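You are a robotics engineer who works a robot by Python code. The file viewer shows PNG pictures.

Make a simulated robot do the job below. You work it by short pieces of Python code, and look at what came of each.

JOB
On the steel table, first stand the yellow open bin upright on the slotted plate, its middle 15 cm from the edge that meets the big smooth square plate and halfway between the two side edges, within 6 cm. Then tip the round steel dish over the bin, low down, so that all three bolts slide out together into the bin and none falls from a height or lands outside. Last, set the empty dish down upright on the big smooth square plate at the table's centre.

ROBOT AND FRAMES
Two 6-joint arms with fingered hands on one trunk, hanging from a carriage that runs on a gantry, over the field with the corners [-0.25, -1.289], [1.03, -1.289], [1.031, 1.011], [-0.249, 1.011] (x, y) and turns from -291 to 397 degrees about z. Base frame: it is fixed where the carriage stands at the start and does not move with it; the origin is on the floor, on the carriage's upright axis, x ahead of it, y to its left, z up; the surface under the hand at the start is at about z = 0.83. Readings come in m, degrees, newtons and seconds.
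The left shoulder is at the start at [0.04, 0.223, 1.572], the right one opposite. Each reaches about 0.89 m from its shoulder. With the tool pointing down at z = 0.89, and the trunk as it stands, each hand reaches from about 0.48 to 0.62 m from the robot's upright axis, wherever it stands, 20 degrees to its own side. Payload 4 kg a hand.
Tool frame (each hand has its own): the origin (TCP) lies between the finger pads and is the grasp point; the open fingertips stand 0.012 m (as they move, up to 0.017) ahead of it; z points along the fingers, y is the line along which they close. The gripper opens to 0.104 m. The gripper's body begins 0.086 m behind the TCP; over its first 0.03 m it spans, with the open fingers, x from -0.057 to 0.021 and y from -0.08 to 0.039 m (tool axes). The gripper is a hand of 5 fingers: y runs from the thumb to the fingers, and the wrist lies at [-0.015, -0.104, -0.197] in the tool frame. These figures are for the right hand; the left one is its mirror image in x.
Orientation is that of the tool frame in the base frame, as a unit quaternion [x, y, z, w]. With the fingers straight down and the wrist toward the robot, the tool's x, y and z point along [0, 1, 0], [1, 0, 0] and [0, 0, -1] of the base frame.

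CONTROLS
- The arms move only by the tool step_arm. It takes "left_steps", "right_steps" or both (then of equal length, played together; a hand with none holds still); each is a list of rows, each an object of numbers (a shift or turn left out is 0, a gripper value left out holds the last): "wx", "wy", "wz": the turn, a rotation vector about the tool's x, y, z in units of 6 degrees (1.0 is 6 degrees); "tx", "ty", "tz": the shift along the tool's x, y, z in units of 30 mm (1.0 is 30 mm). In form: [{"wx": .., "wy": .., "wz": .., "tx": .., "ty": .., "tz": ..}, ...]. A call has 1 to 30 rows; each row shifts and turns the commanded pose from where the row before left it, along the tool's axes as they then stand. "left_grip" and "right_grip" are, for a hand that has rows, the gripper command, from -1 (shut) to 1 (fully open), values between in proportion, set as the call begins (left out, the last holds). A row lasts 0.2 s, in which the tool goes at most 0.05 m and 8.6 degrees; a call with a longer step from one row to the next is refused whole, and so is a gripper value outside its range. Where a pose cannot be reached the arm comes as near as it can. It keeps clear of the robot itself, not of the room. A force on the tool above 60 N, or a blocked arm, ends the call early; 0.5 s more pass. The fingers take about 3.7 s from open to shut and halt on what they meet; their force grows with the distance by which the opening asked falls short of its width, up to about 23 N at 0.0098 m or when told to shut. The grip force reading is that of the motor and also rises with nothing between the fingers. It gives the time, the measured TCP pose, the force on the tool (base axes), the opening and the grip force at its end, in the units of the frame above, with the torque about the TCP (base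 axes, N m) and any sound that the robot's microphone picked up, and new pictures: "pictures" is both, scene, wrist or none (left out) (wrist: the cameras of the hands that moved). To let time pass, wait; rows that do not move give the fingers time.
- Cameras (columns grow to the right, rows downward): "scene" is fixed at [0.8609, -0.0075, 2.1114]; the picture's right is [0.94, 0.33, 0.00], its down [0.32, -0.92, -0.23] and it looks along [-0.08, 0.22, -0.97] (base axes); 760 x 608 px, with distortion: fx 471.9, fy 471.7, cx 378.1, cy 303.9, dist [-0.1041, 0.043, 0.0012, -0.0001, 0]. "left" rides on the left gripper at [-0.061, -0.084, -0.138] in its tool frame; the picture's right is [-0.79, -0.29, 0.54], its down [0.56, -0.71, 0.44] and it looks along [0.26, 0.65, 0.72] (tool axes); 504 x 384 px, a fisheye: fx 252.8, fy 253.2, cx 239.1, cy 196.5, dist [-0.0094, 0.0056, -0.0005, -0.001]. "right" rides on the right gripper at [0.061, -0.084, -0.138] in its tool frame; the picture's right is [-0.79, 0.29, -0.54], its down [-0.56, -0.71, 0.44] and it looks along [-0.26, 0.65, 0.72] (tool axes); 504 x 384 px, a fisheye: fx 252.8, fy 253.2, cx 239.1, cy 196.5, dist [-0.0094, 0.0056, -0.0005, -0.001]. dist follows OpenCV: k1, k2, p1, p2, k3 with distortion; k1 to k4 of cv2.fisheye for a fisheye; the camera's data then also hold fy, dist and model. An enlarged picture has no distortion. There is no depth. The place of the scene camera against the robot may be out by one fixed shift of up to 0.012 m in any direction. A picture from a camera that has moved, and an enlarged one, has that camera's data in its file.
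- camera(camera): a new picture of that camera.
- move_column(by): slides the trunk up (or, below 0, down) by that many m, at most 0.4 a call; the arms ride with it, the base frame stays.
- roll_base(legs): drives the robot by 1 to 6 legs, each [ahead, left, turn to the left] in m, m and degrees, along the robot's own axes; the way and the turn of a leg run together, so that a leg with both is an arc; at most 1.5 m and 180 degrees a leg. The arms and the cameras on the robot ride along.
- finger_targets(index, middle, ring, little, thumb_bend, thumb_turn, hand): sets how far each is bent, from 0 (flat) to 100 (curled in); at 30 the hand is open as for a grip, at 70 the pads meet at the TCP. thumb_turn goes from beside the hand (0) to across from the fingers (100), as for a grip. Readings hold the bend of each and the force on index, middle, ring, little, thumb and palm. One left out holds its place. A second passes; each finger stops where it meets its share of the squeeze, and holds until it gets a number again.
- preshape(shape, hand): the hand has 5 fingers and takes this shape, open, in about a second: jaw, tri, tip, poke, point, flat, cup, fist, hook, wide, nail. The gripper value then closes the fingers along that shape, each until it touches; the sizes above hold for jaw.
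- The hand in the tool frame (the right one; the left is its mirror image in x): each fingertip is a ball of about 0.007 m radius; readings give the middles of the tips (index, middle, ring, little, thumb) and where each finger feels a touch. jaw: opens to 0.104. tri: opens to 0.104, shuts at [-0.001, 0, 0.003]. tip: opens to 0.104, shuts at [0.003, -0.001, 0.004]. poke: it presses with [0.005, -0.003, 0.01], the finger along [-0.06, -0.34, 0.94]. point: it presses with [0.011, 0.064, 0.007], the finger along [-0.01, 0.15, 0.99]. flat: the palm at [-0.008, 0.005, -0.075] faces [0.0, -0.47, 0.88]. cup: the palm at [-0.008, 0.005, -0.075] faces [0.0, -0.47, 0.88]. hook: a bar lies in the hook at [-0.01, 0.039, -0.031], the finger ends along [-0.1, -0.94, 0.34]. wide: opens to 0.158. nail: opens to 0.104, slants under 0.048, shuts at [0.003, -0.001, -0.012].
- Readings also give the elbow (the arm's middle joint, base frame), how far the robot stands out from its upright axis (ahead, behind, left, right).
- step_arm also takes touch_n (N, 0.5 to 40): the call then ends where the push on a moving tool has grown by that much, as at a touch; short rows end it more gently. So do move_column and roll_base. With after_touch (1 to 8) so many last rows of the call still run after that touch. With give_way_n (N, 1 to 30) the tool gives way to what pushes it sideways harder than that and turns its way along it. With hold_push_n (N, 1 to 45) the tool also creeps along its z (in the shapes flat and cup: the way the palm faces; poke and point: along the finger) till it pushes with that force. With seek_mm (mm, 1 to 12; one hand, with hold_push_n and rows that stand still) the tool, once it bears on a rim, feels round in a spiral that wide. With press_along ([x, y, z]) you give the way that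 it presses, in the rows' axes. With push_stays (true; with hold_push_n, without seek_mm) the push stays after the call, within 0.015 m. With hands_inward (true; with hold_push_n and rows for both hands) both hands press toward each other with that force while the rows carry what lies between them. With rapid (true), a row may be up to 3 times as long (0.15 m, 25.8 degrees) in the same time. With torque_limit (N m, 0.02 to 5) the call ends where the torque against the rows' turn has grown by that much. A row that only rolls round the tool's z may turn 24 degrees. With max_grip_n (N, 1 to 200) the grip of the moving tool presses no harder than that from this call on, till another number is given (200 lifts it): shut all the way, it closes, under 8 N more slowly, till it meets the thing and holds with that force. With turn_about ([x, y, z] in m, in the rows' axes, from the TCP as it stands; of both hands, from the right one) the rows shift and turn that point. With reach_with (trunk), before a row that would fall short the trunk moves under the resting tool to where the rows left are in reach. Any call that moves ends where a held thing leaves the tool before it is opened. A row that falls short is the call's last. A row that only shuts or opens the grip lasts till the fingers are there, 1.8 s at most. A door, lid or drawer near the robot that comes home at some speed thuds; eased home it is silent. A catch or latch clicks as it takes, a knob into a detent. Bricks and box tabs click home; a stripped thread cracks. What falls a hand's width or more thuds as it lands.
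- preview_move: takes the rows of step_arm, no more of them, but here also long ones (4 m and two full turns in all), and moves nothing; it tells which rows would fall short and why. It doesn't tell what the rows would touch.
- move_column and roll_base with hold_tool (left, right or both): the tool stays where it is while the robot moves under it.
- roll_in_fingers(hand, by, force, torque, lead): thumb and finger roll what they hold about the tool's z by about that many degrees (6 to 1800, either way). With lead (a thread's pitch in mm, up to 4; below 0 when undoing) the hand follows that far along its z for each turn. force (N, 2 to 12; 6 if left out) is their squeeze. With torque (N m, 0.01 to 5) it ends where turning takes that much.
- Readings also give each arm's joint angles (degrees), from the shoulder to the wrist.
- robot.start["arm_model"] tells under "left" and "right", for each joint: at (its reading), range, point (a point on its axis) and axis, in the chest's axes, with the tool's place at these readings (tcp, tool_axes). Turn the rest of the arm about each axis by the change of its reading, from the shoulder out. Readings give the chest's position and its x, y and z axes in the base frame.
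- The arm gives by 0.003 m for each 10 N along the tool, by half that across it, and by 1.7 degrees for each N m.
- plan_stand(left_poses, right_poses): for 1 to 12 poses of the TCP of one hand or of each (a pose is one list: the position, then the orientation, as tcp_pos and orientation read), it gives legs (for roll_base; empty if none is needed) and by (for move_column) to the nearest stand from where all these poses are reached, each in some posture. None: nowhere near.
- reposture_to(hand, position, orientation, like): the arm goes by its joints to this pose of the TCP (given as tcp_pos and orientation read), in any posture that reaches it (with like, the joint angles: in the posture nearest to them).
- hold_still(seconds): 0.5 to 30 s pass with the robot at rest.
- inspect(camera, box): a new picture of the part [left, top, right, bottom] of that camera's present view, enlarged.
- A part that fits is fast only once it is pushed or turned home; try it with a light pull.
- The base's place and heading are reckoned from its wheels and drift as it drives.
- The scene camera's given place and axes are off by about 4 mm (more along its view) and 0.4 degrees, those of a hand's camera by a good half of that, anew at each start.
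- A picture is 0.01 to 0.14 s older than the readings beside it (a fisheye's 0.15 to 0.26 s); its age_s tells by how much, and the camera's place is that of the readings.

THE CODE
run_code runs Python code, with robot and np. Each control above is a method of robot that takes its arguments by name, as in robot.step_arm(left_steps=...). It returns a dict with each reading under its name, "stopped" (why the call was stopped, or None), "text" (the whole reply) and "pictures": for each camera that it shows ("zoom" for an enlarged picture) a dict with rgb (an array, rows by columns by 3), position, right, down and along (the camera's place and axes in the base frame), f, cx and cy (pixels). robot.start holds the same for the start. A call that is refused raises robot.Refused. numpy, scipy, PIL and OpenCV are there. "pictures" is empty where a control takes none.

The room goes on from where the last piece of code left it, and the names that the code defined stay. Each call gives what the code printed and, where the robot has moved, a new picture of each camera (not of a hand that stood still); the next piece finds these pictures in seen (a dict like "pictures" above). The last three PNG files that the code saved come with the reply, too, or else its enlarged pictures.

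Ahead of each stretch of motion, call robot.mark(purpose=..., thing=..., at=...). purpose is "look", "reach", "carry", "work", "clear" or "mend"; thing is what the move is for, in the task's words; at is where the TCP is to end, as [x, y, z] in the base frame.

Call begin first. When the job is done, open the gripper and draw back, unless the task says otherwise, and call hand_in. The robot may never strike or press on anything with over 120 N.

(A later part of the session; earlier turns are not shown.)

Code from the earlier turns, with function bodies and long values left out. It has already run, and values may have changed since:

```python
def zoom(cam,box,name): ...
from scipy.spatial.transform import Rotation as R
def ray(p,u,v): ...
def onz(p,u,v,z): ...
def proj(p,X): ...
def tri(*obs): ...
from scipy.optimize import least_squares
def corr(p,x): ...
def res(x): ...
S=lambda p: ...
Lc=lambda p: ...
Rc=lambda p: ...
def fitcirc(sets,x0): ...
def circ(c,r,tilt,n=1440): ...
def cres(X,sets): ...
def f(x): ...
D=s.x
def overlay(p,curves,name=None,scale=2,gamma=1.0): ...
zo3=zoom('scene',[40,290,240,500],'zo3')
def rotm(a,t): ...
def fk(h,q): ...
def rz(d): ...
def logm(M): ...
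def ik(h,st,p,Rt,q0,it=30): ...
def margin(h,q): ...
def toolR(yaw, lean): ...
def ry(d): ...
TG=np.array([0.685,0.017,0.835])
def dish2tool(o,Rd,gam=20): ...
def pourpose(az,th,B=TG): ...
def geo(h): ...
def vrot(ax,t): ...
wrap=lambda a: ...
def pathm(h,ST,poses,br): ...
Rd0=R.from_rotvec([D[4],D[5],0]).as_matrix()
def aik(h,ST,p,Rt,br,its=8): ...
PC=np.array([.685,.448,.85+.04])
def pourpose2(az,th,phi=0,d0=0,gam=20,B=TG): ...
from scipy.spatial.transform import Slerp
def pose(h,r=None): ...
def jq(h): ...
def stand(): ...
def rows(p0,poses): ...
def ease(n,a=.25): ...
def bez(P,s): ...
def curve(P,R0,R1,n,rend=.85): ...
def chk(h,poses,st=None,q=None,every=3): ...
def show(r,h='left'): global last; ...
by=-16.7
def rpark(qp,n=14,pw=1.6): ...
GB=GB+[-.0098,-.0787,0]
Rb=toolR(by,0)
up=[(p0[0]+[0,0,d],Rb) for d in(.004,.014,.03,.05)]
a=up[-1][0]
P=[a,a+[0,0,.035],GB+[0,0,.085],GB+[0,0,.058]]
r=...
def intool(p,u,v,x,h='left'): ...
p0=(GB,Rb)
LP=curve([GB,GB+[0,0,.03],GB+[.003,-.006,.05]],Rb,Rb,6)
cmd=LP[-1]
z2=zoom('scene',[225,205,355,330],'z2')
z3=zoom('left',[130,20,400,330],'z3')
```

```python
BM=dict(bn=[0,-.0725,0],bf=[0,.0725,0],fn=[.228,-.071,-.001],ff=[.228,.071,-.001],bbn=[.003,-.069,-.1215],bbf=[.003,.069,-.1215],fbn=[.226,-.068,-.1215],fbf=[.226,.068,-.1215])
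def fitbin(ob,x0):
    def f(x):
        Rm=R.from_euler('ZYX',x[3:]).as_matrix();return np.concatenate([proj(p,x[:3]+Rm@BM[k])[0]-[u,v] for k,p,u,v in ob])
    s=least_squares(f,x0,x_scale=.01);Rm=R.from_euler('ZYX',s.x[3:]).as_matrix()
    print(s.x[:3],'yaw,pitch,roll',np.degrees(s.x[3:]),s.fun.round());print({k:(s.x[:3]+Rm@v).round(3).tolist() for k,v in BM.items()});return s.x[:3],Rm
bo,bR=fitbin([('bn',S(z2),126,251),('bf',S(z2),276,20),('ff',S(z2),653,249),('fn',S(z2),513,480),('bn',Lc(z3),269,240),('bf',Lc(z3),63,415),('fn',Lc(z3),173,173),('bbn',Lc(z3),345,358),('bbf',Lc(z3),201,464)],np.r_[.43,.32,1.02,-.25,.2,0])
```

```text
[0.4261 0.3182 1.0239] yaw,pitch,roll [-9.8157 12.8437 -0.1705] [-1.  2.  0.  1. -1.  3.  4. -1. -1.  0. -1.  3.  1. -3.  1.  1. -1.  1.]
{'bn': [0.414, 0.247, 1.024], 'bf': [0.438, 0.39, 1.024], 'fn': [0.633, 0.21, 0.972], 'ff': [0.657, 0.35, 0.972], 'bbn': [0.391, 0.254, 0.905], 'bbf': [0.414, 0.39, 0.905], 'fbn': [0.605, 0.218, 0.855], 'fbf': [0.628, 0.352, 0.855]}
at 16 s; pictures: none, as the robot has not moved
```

```python
pp,Rm=pose('left');relp=Rm.T@(bo-pp);relR=Rm.T@bR
TG=np.array([.685,.018,.835])
def bin2tool(c,yaw,pitch=0):
    Rb_=rz(yaw)@ry(pitch);o=np.array(c)+Rb_@[-.114,0,.1215];Rt=Rb_@relR.T;return o-Rt@relp,Rt
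pe,Re=bin2tool(TG+[0,0,.035],-12,-1)
LP=curve([cmd[0],cmd[0]+[.01,-.02,.025],pe+[-.01,.02,.05],pe],cmd[1],Re,16,.3)
q=chk('left',LP,every=2);chk('left',[bin2tool(TG,-12)],q=q)
pv=robot.preview_move(left_steps=rows(cmd,LP+[bin2tool(TG,-12)]))['text'];print(pv)
```

```text
0 [0.422 0.312 0.989] [ -9.  13.  98.  24. -53. -19.] 0.0 36
2 [0.434 0.289 0.996] [ -9.   9.  99.  22. -50. -21.] 0.0 32
4 [0.459 0.244 1.001] [ -8.   3.  98.  21. -44. -27.] 0.0 26
6 [0.486 0.196 1.   ] [ -5.  -5.  94.  16. -41. -30.] 0.0 18
8 [0.512 0.148 0.997] [ -0. -11.  87.  10. -39. -29.] 0.0 12
10 [0.539 0.101 0.989] [  5. -16.  77.   3. -34. -27.] 0.0 7
12 [0.563 0.058 0.974] [ 11. -19.  64.  -4. -27. -21.] 0.0 4
14 [0.573 0.039 0.959] [ 15. -20.  53.  -9. -20. -16.] 0.0 3
15 [0.574 0.037 0.956] [ 16. -20.  52. -10. -19. -15.] 0.0001 3
0 [0.575 0.037 0.923] [ 21. -18.  35. -18.  -9.  -4.] 0.0001 5
left hand would fall short: row 10, 11, 12, 13, 14, 15 (row 10: the arm would meet the robot's body; short by 0.023 m and 0.0 degrees; another posture of the arm reaches the last pose; with reach_with the robot looks for a place from which the rows are in reach)
left fingertips at the last pose, as now bent (base frame): [[0.579, 0.03, 0.919], [0.582, 0.046, 0.922], [0.585, 0.062, 0.924], [0.589, 0.079, 0.938], [0.568, 0.04, 0.92]]
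at 16 s; pictures: scene
```

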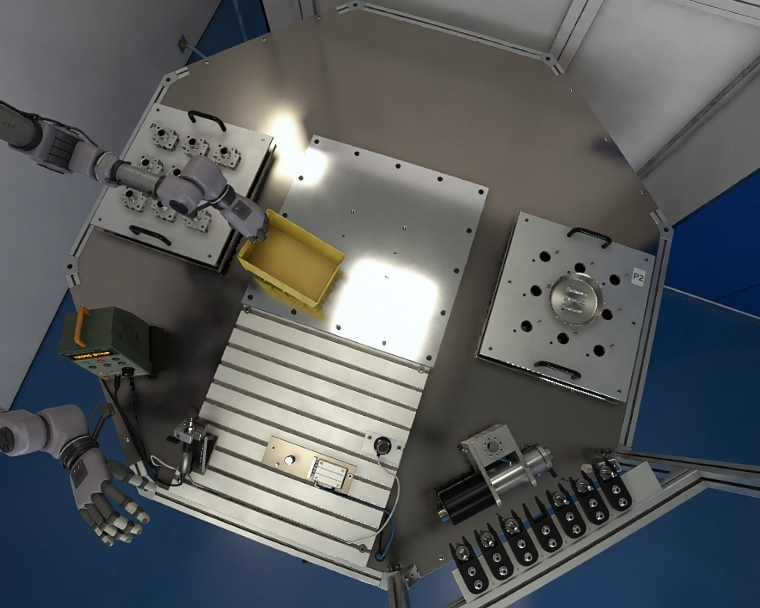

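```python
for z in(.97,1.03,1.09,1.15,1.21):
    Rt=toolR(-90,55);a=np.array([.35,.2,z]);b=np.array([.0,.22,z]);c=np.array([0,0.04,z])
    ps=curve([cmd[0],a],cmd[1],toolR(-60,55),6)+curve([a,b],toolR(-60,55),Rt,6)+[(b+(c-b)*s,Rt) for s in np.linspace(0,1,10)[1:]]
    print(z,robot.preview_move(left_steps=rows(cmd,ps))['text'].split('\n')[0])
print(robot.plan_stand(left_poses=[np.r_[1.2,.46,.885,R.from_matrix(toolR(0,35)).as_quat()].tolist()])['text'])
pt,Rt=bin2tool(TG,-12)
print(robot.plan_stand(left_poses=[np.r_[pt,R.from_matrix(Rt).as_quat()].tolist(),np.r_[pt+[0,0,.12],R.from_matrix(Rt).as_quat()].tolist()])['text'])
```

```text
0.97 every row is in reach
1.03 every row is in reach
1.09 every row is in reach
1.15 every row is in reach
1.21 left hand would fall short: row 8, 9, 10, 11, 12, 13, 14, 15, 16, 17, 18, 19 (row 8: joint 4 at its end (1 is at the shoulder); short by 0.018 m and 2.0 degrees; another posture of the arm reaches the last pose; with reach_with the robot looks for a place from which the rows are in reach)
legs: [[0.525, 0.15, 0.0]]
by: -0.3
legs: [[0.075, -0.075, 0.0]]
by: -0.1
at 16 s; pictures: scene
```

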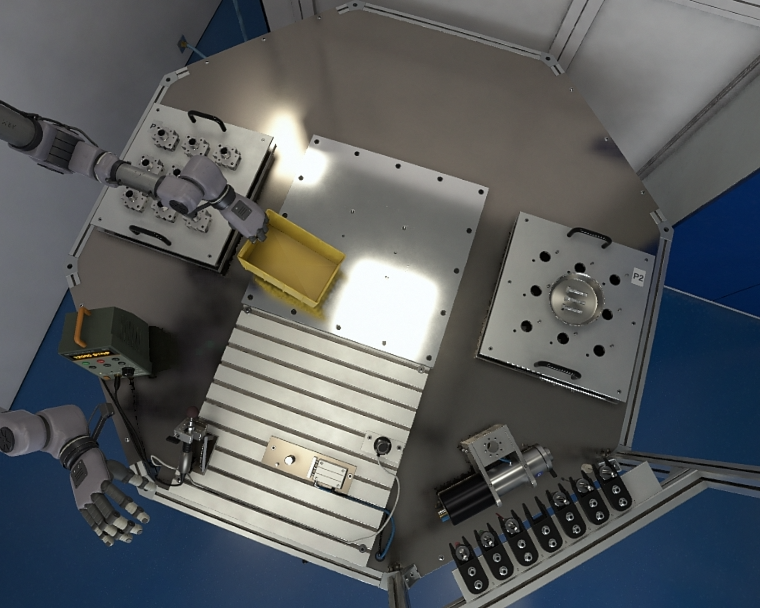

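```python
leg=np.array([.115,-.18,0])
pe,Re=bin2tool(TG+[0,0,.07]-leg,-10,-.5)
LP=curve([cmd[0],cmd[0]+[.005,-.01,.012],pe],cmd[1],Re,8,.55)
q=chk('left',LP,every=2)
pv=robot.preview_move(left_steps=rows(cmd,LP))['text'];print(pv)
if pv.startswith('every row'):
    robot.mark(purpose='carry',thing='yellow open bin',at=bin2tool(TG,-10)[0].tolist())
    r=robot.step_arm(left_steps=rows(cmd,LP));print(r['stopped'],r['left_force'],r['left_ft_torque'])
    if r['stopped'] is None:r=robot.roll_base(legs=[leg.tolist()])
    show(r)
    z2=zoom('scene',[240,320,400,460],'z2');z3=zoom('left',[130,20,400,330],'z3')
```

```text
0 [0.422 0.311 0.989] [-10.  13.  98.  24. -52. -19.] 0.0001 36
2 [0.434 0.282 0.994] [-11.   8.  99.  23. -45. -22.] 0.0 31
4 [0.446 0.247 0.994] [-11.   3.  98.  21. -39. -26.] 0.0 26
6 [0.457 0.218 0.992] [ -9.  -2.  96.  17. -40. -27.] 0.0 21
7 [0.459 0.213 0.992] [ -9.  -3.  96.  16. -40. -27.] 0.0 20
every row is in reach
left fingertips at the last pose, as now bent (base frame): [[0.462, 0.207, 0.988], [0.466, 0.223, 0.991], [0.468, 0.238, 0.993], [0.471, 0.256, 1.007], [0.451, 0.216, 0.989]]
None [0.0, -0.7, -3.0] [0.06, 0.36, -0.01]
stopped: None
clock: 20.0
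left_tcp_pos: [0.573, 0.0335, 0.9923]
left_orientation: [0.796, 0.594, 0.08, 0.082]
left_force: [-0.8, -0.4, -3.9]
left_ft_torque: [0.04, 0.35, 0.03]
left_opening: 0.0001
left_gripper_force: 23.1
left_shape: jaw
left_bend: [70.0, 71.0, 71.0, 72.0, 69.0, 100.0]
left_finger forces: [18.1, 3.3, 3.9, 0.5, 25.6, 0.1]
left_fingertips: [[-0.0056, 0.0038, 0.0045], [0.0096, 0.0036, 0.0034], [0.0258, 0.0019, 0.0005], [0.044, 0.0028, -0.0121], [-0.0014, -0.0092, 0.0029]]
left_touch: [[-0.008, 0.0069, -0.0225], [0.0084, -0.0027, 0.002], [0.0252, -0.0035, -0.0012], [0.0434, -0.0021, -0.0135], [-0.0002, -0.0036, 0.0041]]
left_joint angles: [-9.1, -2.7, 0.0, 96.2, 16.1, -39.6, -27.1]
left_elbow: [0.1289, 0.0203, 1.2281]
trunk travel left (down, up): [-0.744, 0.056]
robot x, y, heading: [0.1148, -0.1841, 0.7]
stands out: [0.57, 0.094, 0.314, 0.357]
chest position: [0.1161, -0.1831, 1.5714]
chest axes: [[1.0, 0.0063, -0.0002], [-0.0063, 1.0, -0.0002], [0.0002, 0.0002, 1.0]]
at 20 s; pictures: scene, right, left, z2.png, z3.png
```

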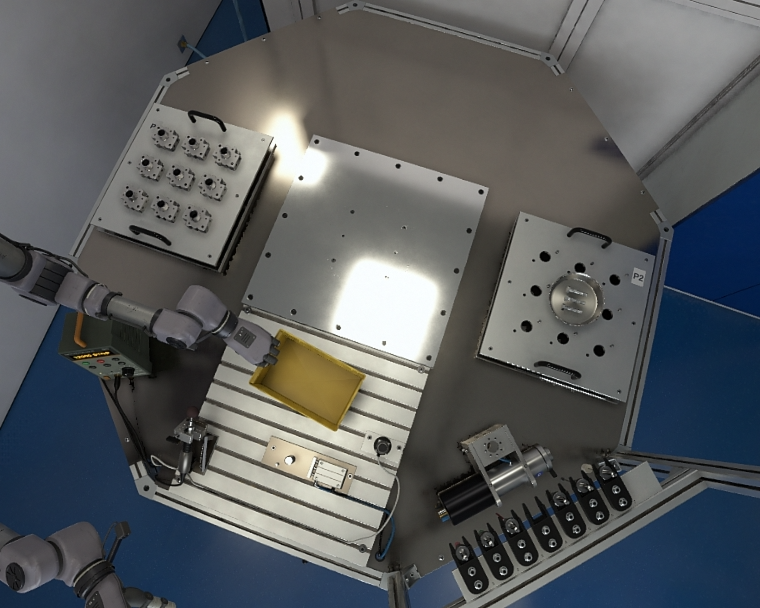

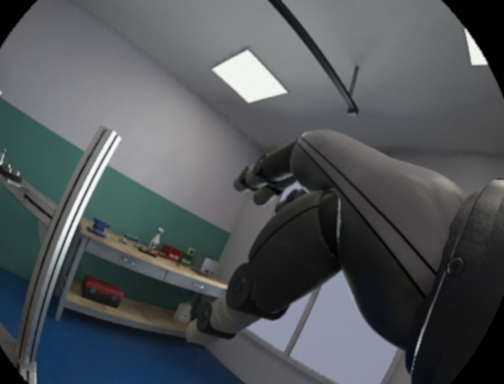

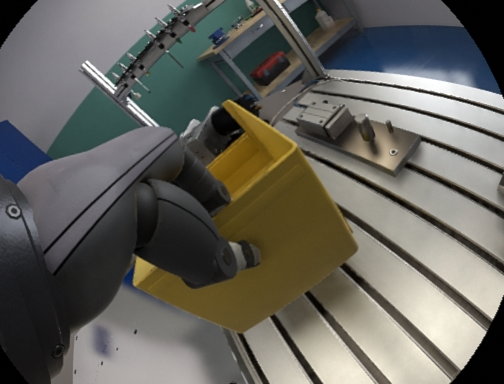

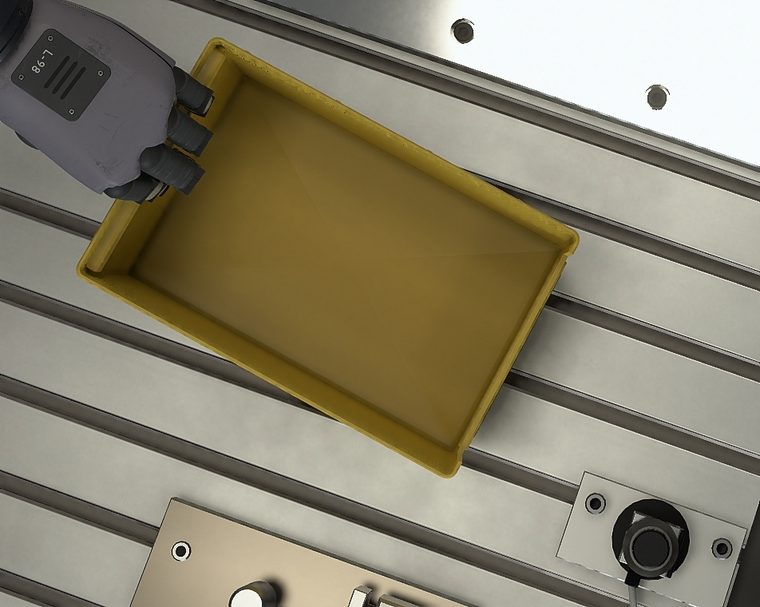

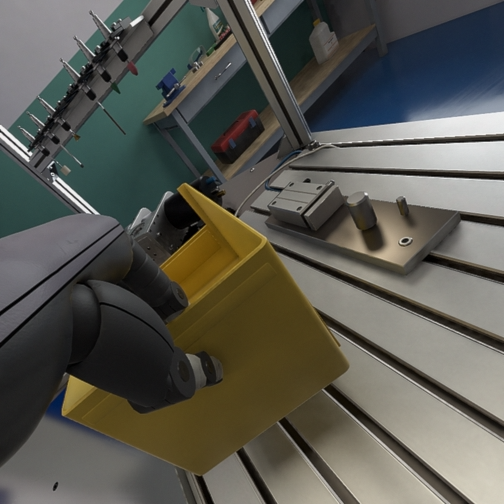

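```python
bo,bR=fitbin([('bn',S(z2),75,273),('bf',S(z2),214,36),('ff',S(z2),581,234),('fn',S(z2),452,479),('bn',Lc(z3),268,238),('bf',Lc(z3),62,413),('fn',Lc(z3),181,186),('bbn',Lc(z3),349,369),('bbf',Lc(z3),203,475)],np.r_[.57,.04,1.02,-.17,0,0])
print('middle',bo+bR@[.114,0,-.1215])
print(onz(S(z2),181,551,.845),onz(Lc(z3),405,241,.845))
```

```text
[0.5716 0.0411 1.0275] yaw,pitch,roll [-8.5061  3.9339  0.0783] [-0.  6. -2.  5. -2.  5.  2.  0. -5.  4. -2.  7. -1. -1.  0. -2. -3.  3.]
{'bn': [0.561, -0.031, 1.027], 'bf': [0.582, 0.113, 1.028], 'fn': [0.786, -0.063, 1.011], 'ff': [0.807, 0.078, 1.011], 'bbn': [0.556, -0.026, 0.906], 'bbf': [0.577, 0.11, 0.906], 'fbn': [0.776, -0.058, 0.891], 'fbf': [0.796, 0.076, 0.891]}
middle [0.6759 0.0257 0.8984]
[ 0.6332 -0.1641  0.845 ] [ 0.6422 -0.1747  0.845 ]
at 20 s; pictures: none, as the robot has not moved
```

```python
def shifted(p,d,yaw=0,about=None):
    q=dict(p);Z=rz(yaw);c=np.zeros(3) if about is None else about
    q['position']=Z@(np.array(p['position'])-c)+c+d
    for k in('right','down','along'):q[k]=Z@np.array(p[k])
    return q
z3s=shifted(Lc(z3),np.array([-.009,.0106,0]))
bo,bR=fitbin([('bn',S(z2),75,273),('bf',S(z2),214,36),('ff',S(z2),581,234),('fn',S(z2),452,479),('bn',z3s,268,238),('bf',z3s,62,413),('fn',z3s,181,186),('bbn',z3s,349,369),('bbf',z3s,203,475)],np.r_[.57,.04,1.02,-.17,0,0])
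pp,Rm=pose('left');OFF=np.array([-.009,.0106,0]);relp=Rm.T@(bo-OFF-pp);relR=Rm.T@bR
pe,Re=bin2tool(TG-OFF+[0,0,.012],-8.5,0);print(pp,pe,np.degrees(logm(Rm.T@Re)))
```

```text
[0.5694 0.0462 1.0245] yaw,pitch,roll [-9.0696  5.1585  1.6135] [ 1. -5. -0. -4. -3. -1. -1. -9.  1. -0.  6. -9.  8.  0. -0. -4. -3. -5.]
{'bn': [0.558, -0.025, 1.022], 'bf': [0.581, 0.118, 1.027], 'fn': [0.782, -0.06, 1.001], 'ff': [0.805, 0.08, 1.005], 'bbn': [0.551, -0.017, 0.901], 'bbf': [0.573, 0.119, 0.905], 'fbn': [0.771, -0.051, 0.881], 'fbf': [0.792, 0.083, 0.885]}
[0.573  0.0335 0.9923] [0.5786 0.0208 0.9361] [-5.3038 -0.7155 -0.9881]
at 20 s; pictures: none, as the robot has not moved
```

```python
bo,bR=np.array([0.5716,0.0411,1.0275]),rz(-8.5)@ry(3.6)
OFF=np.array([0,0.001,0]);relp=Rm.T@(bo-pp);relR=Rm.T@bR
pe,Re=bin2tool(TG-OFF+[0,0,.012],-8.5,0)
LP=curve([pp,np.r_[pe[:2],pp[2]-.02],pe],Rm,Re,6);chk('left',LP)
robot.mark(purpose='carry',thing='yellow open bin',at=(pe-[0,0,.012]).tolist())
r=robot.step_arm(left_steps=rows((pp,Rm),LP));print(r['stopped'],r['left_tcp_pos'],r['left_force'],r['left_ft_torque'])
r=robot.step_arm(left_steps=rows((pe,Re),[(pe-[0,0,.003*i],Re) for i in range(1,7)]),touch_n=3.0,pictures='both');show(r)
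z2=zoom('scene',[240,320,400,460],'z2');z3=zoom('left',[130,20,400,330],'z3')
```

```text
0 [0.574 0.032 0.988] [ -9.  -3.  95.  16. -39. -28.] 0.0 20
3 [0.576 0.026 0.951] [ -8.  -3.  87.  22. -29. -34.] 0.0 20
5 [0.576 0.026 0.934] [ -7.  -3.  83.  25. -26. -37.] 0.0001 20
None [0.5763, 0.0271, 0.9333] [0.5, 0.3, -3.3] [0.02, 0.35, -0.01]
stopped: stopped in row 6 (left hand): the force on the tool changed by as much as was asked; the commanded pose now lies on the row's line, as far along as the tool got
clock: 23.2
left_tcp_pos: [0.5768, 0.0277, 0.9234]
left_orientation: [0.793, 0.591, 0.102, 0.102]
left_force: [0.1, 2.0, -0.6]
left_ft_torque: [-0.06, 0.34, 0.01]
left_opening: 0.0001
left_gripper_force: 22.5
left_shape: jaw
left_bend: [69.0, 71.0, 71.0, 72.0, 69.0, 100.0]
left_finger forces: [17.8, 2.5, 4.2, 0.4, 24.9, 0.0]
left_fingertips: [[-0.0062, 0.004, 0.005], [0.0096, 0.0036, 0.0034], [0.0263, 0.0003, -0.0002], [0.043, 0.0029, -0.0138], [-0.0013, -0.0088, 0.003]]
left_touch: [[-0.0082, 0.0057, -0.0203], [0.0085, -0.002, 0.0019], [0.025, -0.0053, -0.001], -, [0.0005, -0.0034, 0.0035]]
left_joint angles: [-6.2, -2.1, 0.0, 80.3, 27.1, -24.3, -38.6]
left_elbow: [0.149, 0.0272, 1.2269]
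left joints allow a turn about the tool's z of: [160.0, -10.0]
trunk travel left (down, up): [-0.745, 0.055]
robot x, y, heading: [0.1183, -0.1836, 0.3]
stands out: [0.57, 0.094, 0.314, 0.357]
chest position: [0.1164, -0.1835, 1.5714]
chest axes: [[1.0, 0.0063, -0.0001], [-0.0063, 1.0, 0.0001], [0.0001, -0.0001, 1.0]]
stopped in row 6 (left hand): the force on the tool changed by as much as was asked; the commanded pose now lies on the row's line, as far along as the tool got
at 23 s; pictures: scene, left, z2.png, z3.png
```

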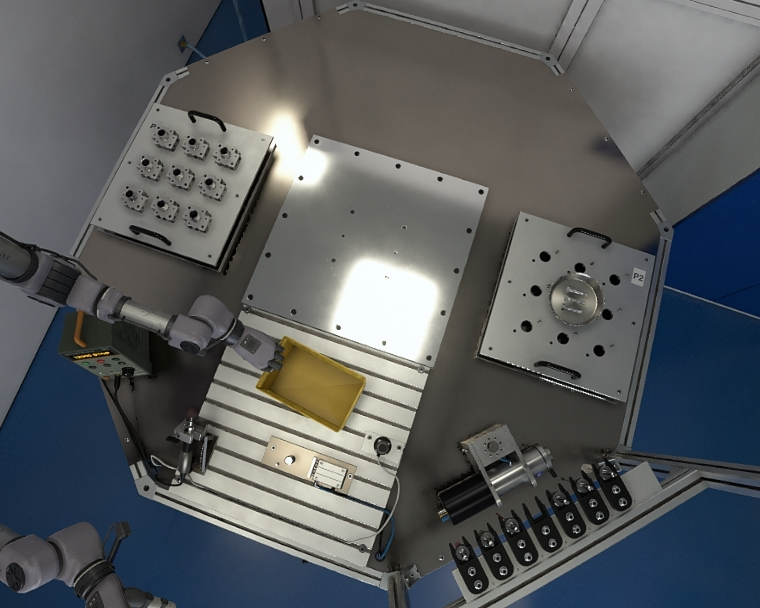

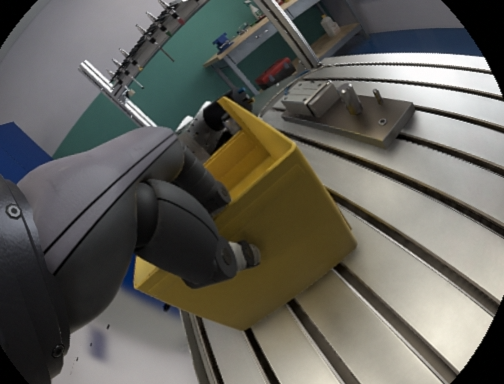

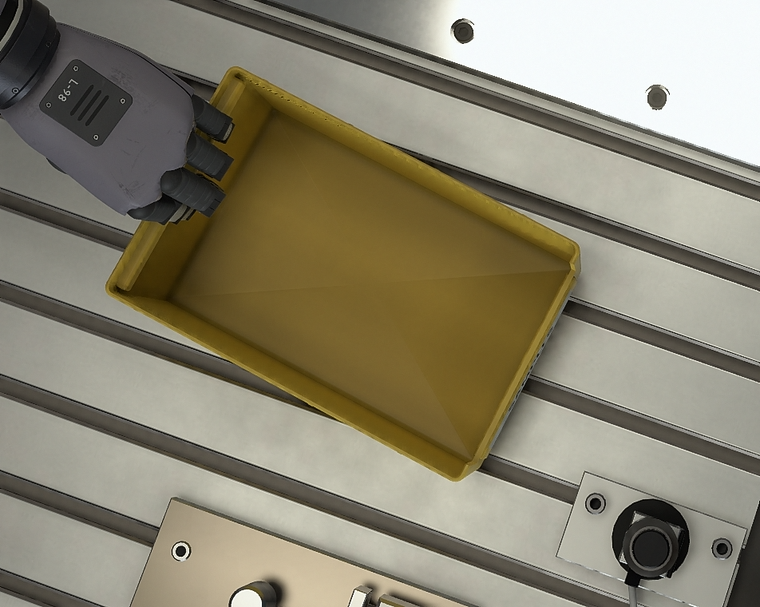

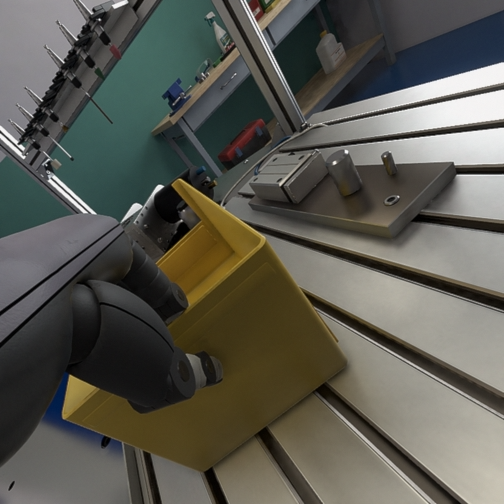

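```python
print([onz(S(z2),u,v,.9565) for u,v in[(105,291),(231,66),(581,245),(459,481)]],np.mean([onz(S(z2),u,v,.9565) for u,v in[(105,291),(231,66),(581,245),(459,481)]],0))
PIN_T=np.array([0,-.0015,.0035])   # pinch point in the tool frame
PIN_D=np.array([-.0635,-.015,-.0195]) # pinch point in the dish frame (x across from the grasp, z up, origin rim middle)
def dish2tool(o,Rd,gam):
    Rt=Rd@toolR(0,gam);return o+Rd@PIN_D-Rt@PIN_T,Rt
def grid(xs,ys,hs,zs):return np.array(np.meshgrid(xs,ys,hs,zs,indexing='ij')).reshape(4,-1).T
def pm(G,poses):
    Q,m=pathm('left',G,poses,1);m=np.minimum(m,(Q[:,:,1]+12+np.clip(Q[:,:,0],0,20)*.4).min(0)*1.5)
    if len(poses)>1:m[np.abs(np.diff(Q,axis=0)).max((0,2))>75]=-50
    return Q,m
for hz in(1.45,1.51,1.571,1.62):
  G=grid(np.arange(-.05,.46,.03),np.arange(-.35,.3,.03),np.arange(-60,-9,10),[hz])
  for phi in(0,-15):
    Q,m=pm(G,[pourpose2(-98.5,th,phi,15+phi,g) for th,g in((0,38),(15,38),(30,38),(50,38),(80,38),(85,12),(112,12))]);i=m.argmax()
    print('pour',phi,round(m[i]),G[i],Q[0,i].round(),Q[2,i].round(),Q[-1,i].round())
  G=grid(np.arange(.55,1.03,.03),np.arange(.3,1,.03),np.arange(-60,-9,10),[hz])
  Q,m=pm(G,[dish2tool(D[:3],Rd0@rz(-83),33),dish2tool(D[:3]+[0,0,.13],rz(-83),39)])
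  for hd in(-50,-40,-30):
    mm=np.where(G[:,2]==hd,m,-99);i=mm.argmax();print('   grasp',round(mm[i]),G[i],Q[0,i].round(),Q[1,i].round(),'right hand',(G[i,:2]+(rz(hd)@[.56,-.29,0])[:2]).round(2))
```

```text
[array([ 0.56  , -0.0331,  0.9565]), array([0.5799, 0.1101, 0.9565]), array([0.8064, 0.0785, 0.9565]), array([ 0.7852, -0.0658,  0.9565])] [0.6829 0.0224 0.9565]
pour 0 8 [  0.07  -0.23 -30.     1.45] [  12.   59.   30.  134.  -99. -113.] [-14.  76.  74. 128. -68. -92.] [  20.    6.   59.  -54. -101.  -72.]
pour -15 17 [  0.04  -0.17 -30.     1.45] [  15.   56.   38.  130.  -92. -107.] [-13.  73.  84. 120. -54. -85.] [ 21.   1.  57. -63. -92. -60.]
   grasp 41 [  0.58   0.72 -50.     1.45] [ 17.  27.  57.  96. -43. -93.] [  9.  37.  80. 104. -41. -72.] right hand [0.72 0.1 ]
   grasp 48 [  0.61   0.6  -40.     1.45] [ 11.  28.  66.  97. -50. -94.] [  4.  40.  85. 110. -48. -76.] right hand [0.85 0.02]
   grasp 50 [  0.67   0.51 -30.     1.45] [  4.  27.  75.  94. -55. -94.] [ -0.  39.  92. 110. -53. -77.] right hand [ 1.01 -0.02]
pour 0 14 [  0.22  -0.29 -20.     1.51] [  -4.   56.   43.  137.  -98. -121.] [ -31.   77.   85.  134.  -58. -104.] [  0.  -3.  73. -64. -93. -70.]
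pour -15 21 [  0.1   -0.17 -30.     1.51] [   2.   54.   43.  137.  -87. -114.] [-26.  73.  89. 127. -43. -93.] [ 13.  -2.  57. -65. -90. -52.]
   grasp 38 [  0.64   0.72 -50.     1.51] [  12.   22.   54.  101.  -40. -104.] [  2.  32.  82. 105. -38. -79.] right hand [0.78 0.1 ]
   grasp 45 [  0.67   0.6  -40.     1.51] [   6.   23.   63.  100.  -47. -104.] [ -3.  35.  87. 111. -45. -84.] right hand [0.91 0.02]
   grasp 47 [  0.7    0.48 -30.     1.51] [   4.   26.   63.  102.  -57. -109.] [ -4.  38.  85. 117. -55. -90.] right hand [ 1.04 -0.05]
pour 0 18 [  0.19   -0.2   -30.      1.571] [ -10.   51.   41.  142.  -89. -127.] [ -34.   68.   87.  128.  -48. -100.] [  9.  -3.  52. -59. -95. -53.]
pour -15 17 [  0.1    -0.08  -40.      1.571] [  -8.   50.   44.  146.  -78. -122.] [-33.  66.  92. 122. -31. -90.] [ 21.  -2.  32. -60. -90. -33.]
   grasp 34 [  0.73    0.72  -50.      1.571] [   6.   16.   53.  108.  -37. -118.] [ -7.  24.  85. 105. -34. -89.] right hand [0.87 0.1 ]
   grasp 42 [  0.76    0.57  -40.      1.571] [  -3.   20.   61.  110.  -45. -120.] [-15.  32.  89. 119. -42. -99.] right hand [ 1.   -0.01]
   grasp 44 [  0.79    0.48  -30.      1.571] [  -4.   21.   61.  107.  -54. -122.] [ -15.   33.   88.  118.  -52. -101.] right hand [ 1.13 -0.05]
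pour 0 16 [  0.22  -0.17 -30.     1.62] [  -7.   44.   36.  136.  -89. -132.] [-30.  56.  88. 113. -49. -95.] [ 13.  -7.  35. -60. -91. -41.]
pour -15 13 [  0.19  -0.08 -40.     1.62] [ -19.   45.   50.  150.  -74. -131.] [-41.  57.  98. 115. -24. -93.] [ 13.  -7.  33. -63. -90. -25.]
   grasp 34 [  0.82   0.66 -50.     1.62] [  -3.   14.   50.  124.  -39. -137.] [ -19.   22.   86.  121.  -34. -109.] right hand [0.96 0.04]
   grasp 37 [  0.85   0.57 -40.     1.62] [  -7.   15.   55.  116.  -46. -135.] [ -22.   23.   88.  119.  -42. -110.] right hand [ 1.09 -0.01]
   grasp 37 [  0.88   0.51 -30.     1.62] [  -8.   14.   56.  108.  -52. -134.] [ -22.   22.   89.  112.  -51. -108.] right hand [ 1.22 -0.02]
at 23 s; pictures: none, as the robot has not moved
```

```python
for hz in(1.51,1.571):
  G=grid(np.arange(0,.6,.03),np.arange(0,.8,.03),[-35],[hz])
  for yw in(-83,-95):
    Q,m=pm(G,[dish2tool(PC+[0,0,dz],rz(yw),39) for dz in(0,.13)]);i=m.argmax();print('set',round(m[i]),G[i],Q[0,i].round(),Q[1,i].round())
STD=np.array([.735,.59,-35,1.571])
pg,Rg=dish2tool(D[:3],Rd0@rz(-83),33);pre=pg+rz(-83)@[-.04,0,.125]
st=stand();Zr=rz(st[2]-STD[2]);pe=np.r_[st[0],st[1],0]+Zr@(pre-np.r_[STD[:2],0]);Re=Zr@Rg
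pp,Rm=pose('left');print(pp,pe,pg)
up=[(pp+[0,0,d],Rm) for d in(.003,.012,.027,.045)];a=up[-1][0]
sl=Slerp([0,1],R.from_matrix([Rm,Re]))
LP=up+[(bez([a,a+[0,0,.05],pe],s),sl(w).as_matrix()) for s,w in zip((.18,.38,.58,.76,.9,.97,1),(.07,.24,.46,.68,.86,.96,1))]
q=chk('left',LP,every=2);chk('left',[(pre,Rg),(pg,Rg)],st=STD,q=q)
pv=robot.preview_move(left_steps=rows((pp,Rm),LP))['text'];print(pv)
if pv.startswith('every row'):
    robot.mark(purpose='clear',thing='yellow open bin',at=pe.tolist())
    r=robot.step_arm(left_steps=[{}],left_grip=-.45);print(r['left_opening'],r['left_finger forces'],r['left_force'],r['left_fingertips'])
    if max(r['left_finger forces'])<.6:r=robot.step_arm(left_steps=rows((pp,Rm),LP),pictures='both')
    show(r)
```

```text
set 43 [  0.18   0.54 -35.     1.51] [  -0.   22.   58.  117.  -58. -116.] [-15.  33.  98. 110. -43. -87.]
set 45 [  0.24   0.54 -35.     1.51] [  -1.   22.   60.  111.  -68. -116.] [-16.  33.  99. 111. -54. -91.]
set 38 [  0.3     0.54  -35.      1.571] [  -8.   15.   53.  121.  -59. -132.] [ -27.   22.  100.  109.  -43. -101.]
set 37 [  0.36    0.54  -35.      1.571] [  -9.   14.   55.  111.  -66. -130.] [ -28.   21.  100.  105.  -54. -102.]
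[0.5768 0.0277 0.9234] [0.5471 0.0876 1.0179] [1.248  0.5221 0.8929]
0 [0.577 0.028 0.926] [ -6.  -2.  81.  26. -25. -38.] 0.0001 21
2 [0.577 0.028 0.95 ] [ -8.  -3.  87.  23. -29. -34.] 0.0 20
4 [0.576 0.03  0.985] [-10.  -2.  95.  24. -34. -35.] 0.0 21
6 [0.567 0.048 1.009] [-12.   9. 100.  49. -38. -53.] 0.0 32
8 [0.553 0.076 1.017] [-12.  22.  97.  79. -41. -76.] 0.0001 45
10 [0.547 0.088 1.018] [-11.  26.  94.  90. -44. -85.] 0.0 49
Traceback (most recent call last):
  File "code39", line 13, in <module>
    q=chk('left',LP,every=2);chk('left',[(pre,Rg),(pg,Rg)],st=STD,q=q)
                             ~~~^^^^^^^^^^^^^^^^^^^^^^^^^^^^^^^^^^^^^^
  File "code19", line 31, in chk
    st=st or stand();q=jq(h) if q is None else q
       ^^^^^^^^^^^^^
ValueError: The truth value of an array with more than one element is ambiguous. Use a.any() or a.all()
at 23 s; pictures: none, as the robot has not moved
```

```python
chk('left',[(pre,Rg),(pg,Rg)],st=tuple(STD),q=q)
pv=robot.preview_move(left_steps=rows((pp,Rm),LP))['text'];print(pv)
if pv.startswith('every row'):
    robot.mark(purpose='clear',thing='yellow open bin',at=pe.tolist())
    r=robot.step_arm(left_steps=[{}],left_grip=-.45);print(r['left_opening'],r['left_finger forces'],r['left_force'],r['left_fingertips'])
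    if max(r['left_finger forces'])<.6:r=robot.step_arm(left_steps=rows((pp,Rm),LP),pictures='both')
    show(r)
```

```text
0 [1.243 0.562 1.018] [-11.  26.  94.  90. -44. -85.] 0.0 49
1 [1.248 0.522 0.893] [   8.   16.   50.  101.  -50. -120.] 0.0 39
every row is in reach
left fingertips at the last pose, as now bent (base frame): [[0.545, 0.079, 1.014], [0.556, 0.09, 1.016], [0.565, 0.104, 1.021], [0.574, 0.118, 1.036], [0.541, 0.092, 1.01]]
0.0299 [0.0, 0.0, 0.0, 0.0, 0.1, 0.1] [-0.1, 0.2, -0.9] [[-0.0066, 0.0222, 0.0035], [0.0105, 0.0206, 0.0039], [0.0282, 0.022, 0.0003], [0.0475, 0.0225, -0.0128], [-0.0003, -0.0226, 0.0032]]
stopped: None
clock: 27.5
left_tcp_pos: [0.5449, 0.0879, 1.0179]
left_orientation: [0.907, 0.328, 0.16, 0.21]
left_force: [-0.9, -0.3, -0.5]
left_ft_torque: [-0.01, -0.04, 0.04]
left_opening: 0.0298
left_gripper_force: 0.0
left_shape: jaw
left_bend: [60.0, 59.0, 59.0, 59.0, 58.0, 100.0]
left_finger forces: [0.0, 0.1, 0.0, 0.1, 0.0, 0.1]
left_fingertips: [[-0.0074, 0.0213, 0.0036], [0.0105, 0.0206, 0.0039], [0.0282, 0.022, 0.0003], [0.0475, 0.0225, -0.0128], [-0.0003, -0.0226, 0.0032]]
left_joint angles: [-11.8, 26.6, 0.0, 94.6, 90.3, -43.6, -85.6]
left_elbow: [0.1221, 0.1952, 1.264]
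left joints allow a turn about the tool's z of: [120.0, -220.0]
trunk travel left (down, up): [-0.745, 0.055]
robot x, y, heading: [0.1183, -0.1836, 0.3]
stands out: [0.571, 0.094, 0.466, 0.357]
chest position: [0.1165, -0.1835, 1.5714]
chest axes: [[1.0, 0.0063, 0.0], [-0.0063, 1.0, 0.0001], [0.0, -0.0001, 1.0]]
at 28 s; pictures: scene, left
```

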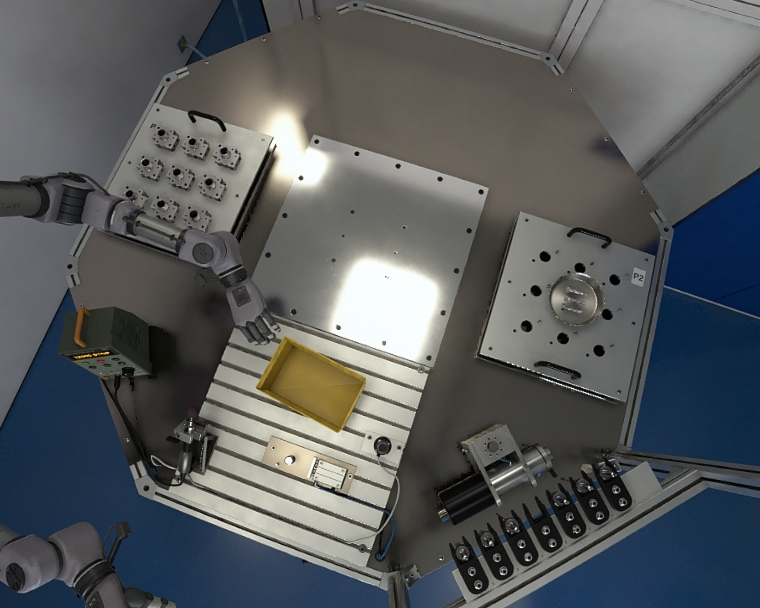

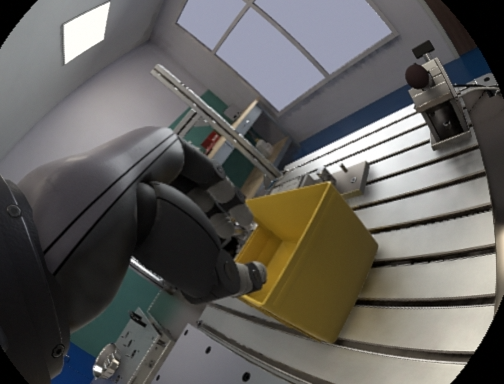

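```python
pl=seen['left']
print('ball',tri((S(zo3),540,343),(Lc(pl),417,76)),'lever',tri((S(zo3),482,423),(Lc(pl),423,49)))
zbin=zoom('scene',[240,320,400,460],'zbin');zbl=zoom('left',[220,160,400,360],'zbl')
def legto(x,y,hd):
    st=stand();d=(rz(-st[2])@[x-st[0],y-st[1],0])[:2];th=np.radians(hd-st[2])
    if abs(th)>1e-4:d=np.linalg.solve(np.array([[np.sin(th),np.cos(th)-1],[1-np.cos(th),np.sin(th)]])/th,d)
    return[float(d[0]),float(d[1]),float(np.degrees(th))]
lg=legto(*STD[:3]);print(lg)
robot.mark(purpose='reach',thing='round steel dish',at=pg.tolist())
show(robot.roll_base(legs=[lg]),'both')
```

```text
ball (array([ 0.4418, -0.1375,  0.9782]), [0.0018, 0.0018]) lever (array([ 0.4232, -0.2129,  0.9778]), [0.0014, 0.0014])
[0.36596628507297907, 0.937362380193155, -35.36095863550021]
stopped: None
clock: 32.5
left_tcp_pos: [1.2369, 0.5664, 1.0187]
left_orientation: [0.963, 0.053, 0.093, 0.247]
left_force: [-1.0, -0.6, -0.1]
left_ft_torque: [0.0, 0.05, -0.04]
left_opening: 0.0298
left_gripper_force: 0.0
left_shape: jaw
left_bend: [60.0, 59.0, 59.0, 59.0, 58.0, 100.0]
left_finger forces: [0.0, 0.0, 0.0, 0.1, 0.1, 0.1]
left_fingertips: [[-0.0074, 0.0213, 0.0036], [0.0105, 0.0206, 0.0039], [0.0282, 0.022, 0.0003], [0.0475, 0.0225, -0.0128], [-0.0003, -0.0226, 0.0032]]
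left_joint angles: [-11.7, 26.5, 0.0, 94.6, 90.3, -43.6, -85.5]
left_elbow: [0.9422, 0.8869, 1.2648]
right_tcp_pos: [1.017, 0.045, 1.2558]
right_orientation: [0.818, 0.236, 0.214, 0.479]
right_force: [0.2, -0.4, -0.5]
right_ft_torque: [-0.03, 0.01, 0.02]
right_opening: 0.1038
right_gripper_force: 0.1
right_shape: jaw
right_bend: [30.0, 30.0, 30.0, 30.0, 30.0, 98.0]
right_finger forces: [0.0, 0.0, 0.0, 0.0, 0.0, 0.0]
right_fingertips: [[0.011, 0.0575, 0.0033], [-0.0103, 0.0589, 0.0034], [-0.0298, 0.0587, 0.0004], [-0.0551, 0.0549, -0.0173], [-0.0004, -0.0594, 0.0029]]
right_joint angles: [-12.0, 5.8, 0.0, 121.9, 114.6, 25.9, -107.9]
right_elbow: [0.5851, 0.3639, 1.229]
trunk travel left (down, up): [-0.744, 0.056]
robot x, y, heading: [0.7297, 0.5741, -33.3]
stands out: [0.571, 0.094, 0.467, 0.357]
chest position: [0.7285, 0.5775, 1.5712]
chest axes: [[0.8374, -0.5466, 0.0], [0.5466, 0.8374, 0.0005], [-0.0003, -0.0004, 1.0]]
at 33 s; pictures: scene, right, left, zbin.png, zbl.png
```

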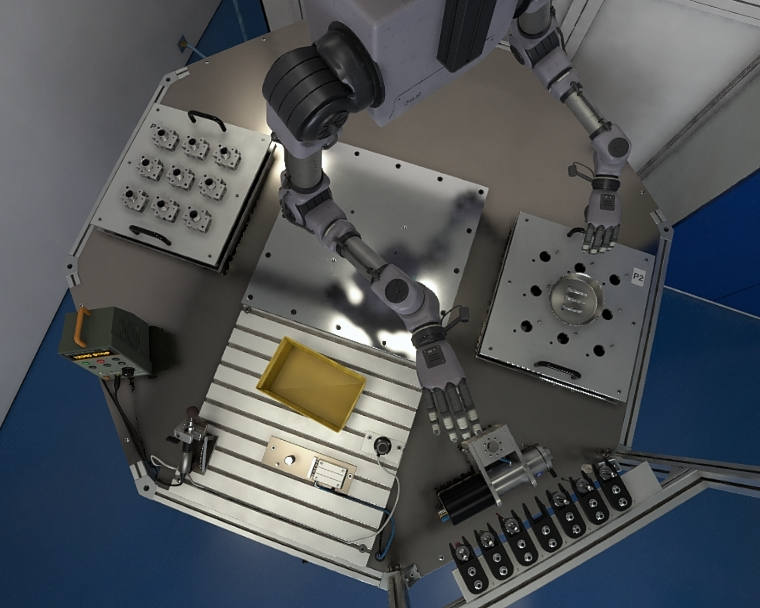

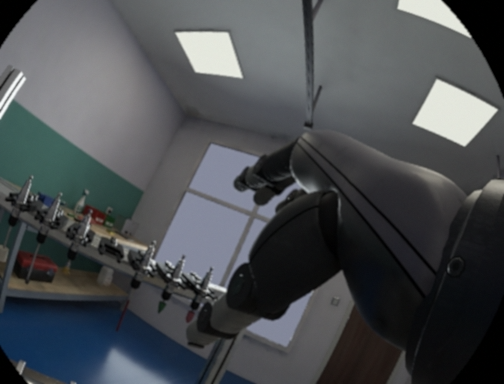

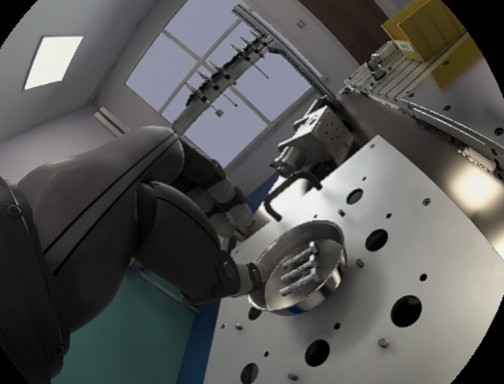

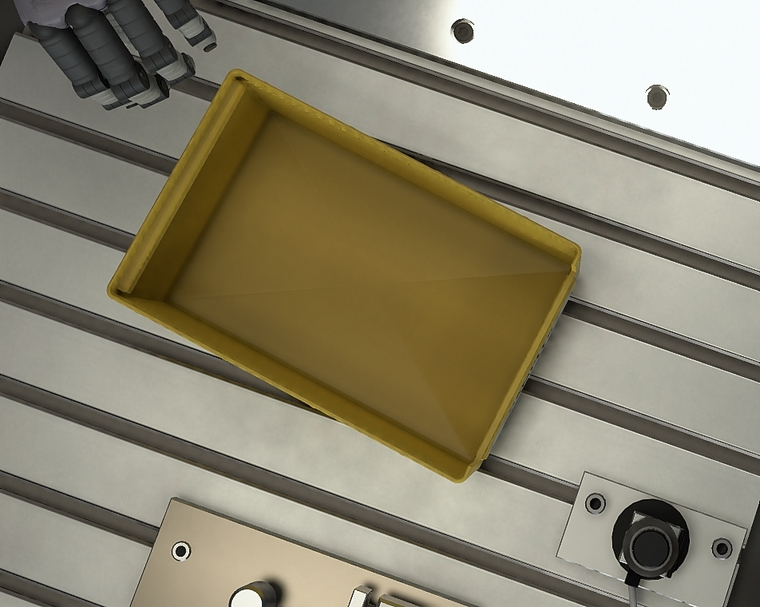

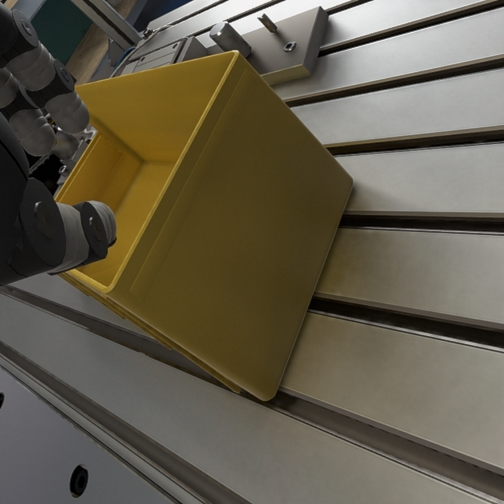

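```python
pl=seen['left']
za=zoom('left',[240,170,450,384],'za');zdd=zoom('left',[240,210,360,325],'zdd');zd7=zoom('scene',[540,265,615,335],'zd7')
overlay(za,[],'za',2);overlay(zdd,[],'zdd',2,.8);
```

```text
at 33 s; pictures: zd7.png, za.png, zdd.png
```

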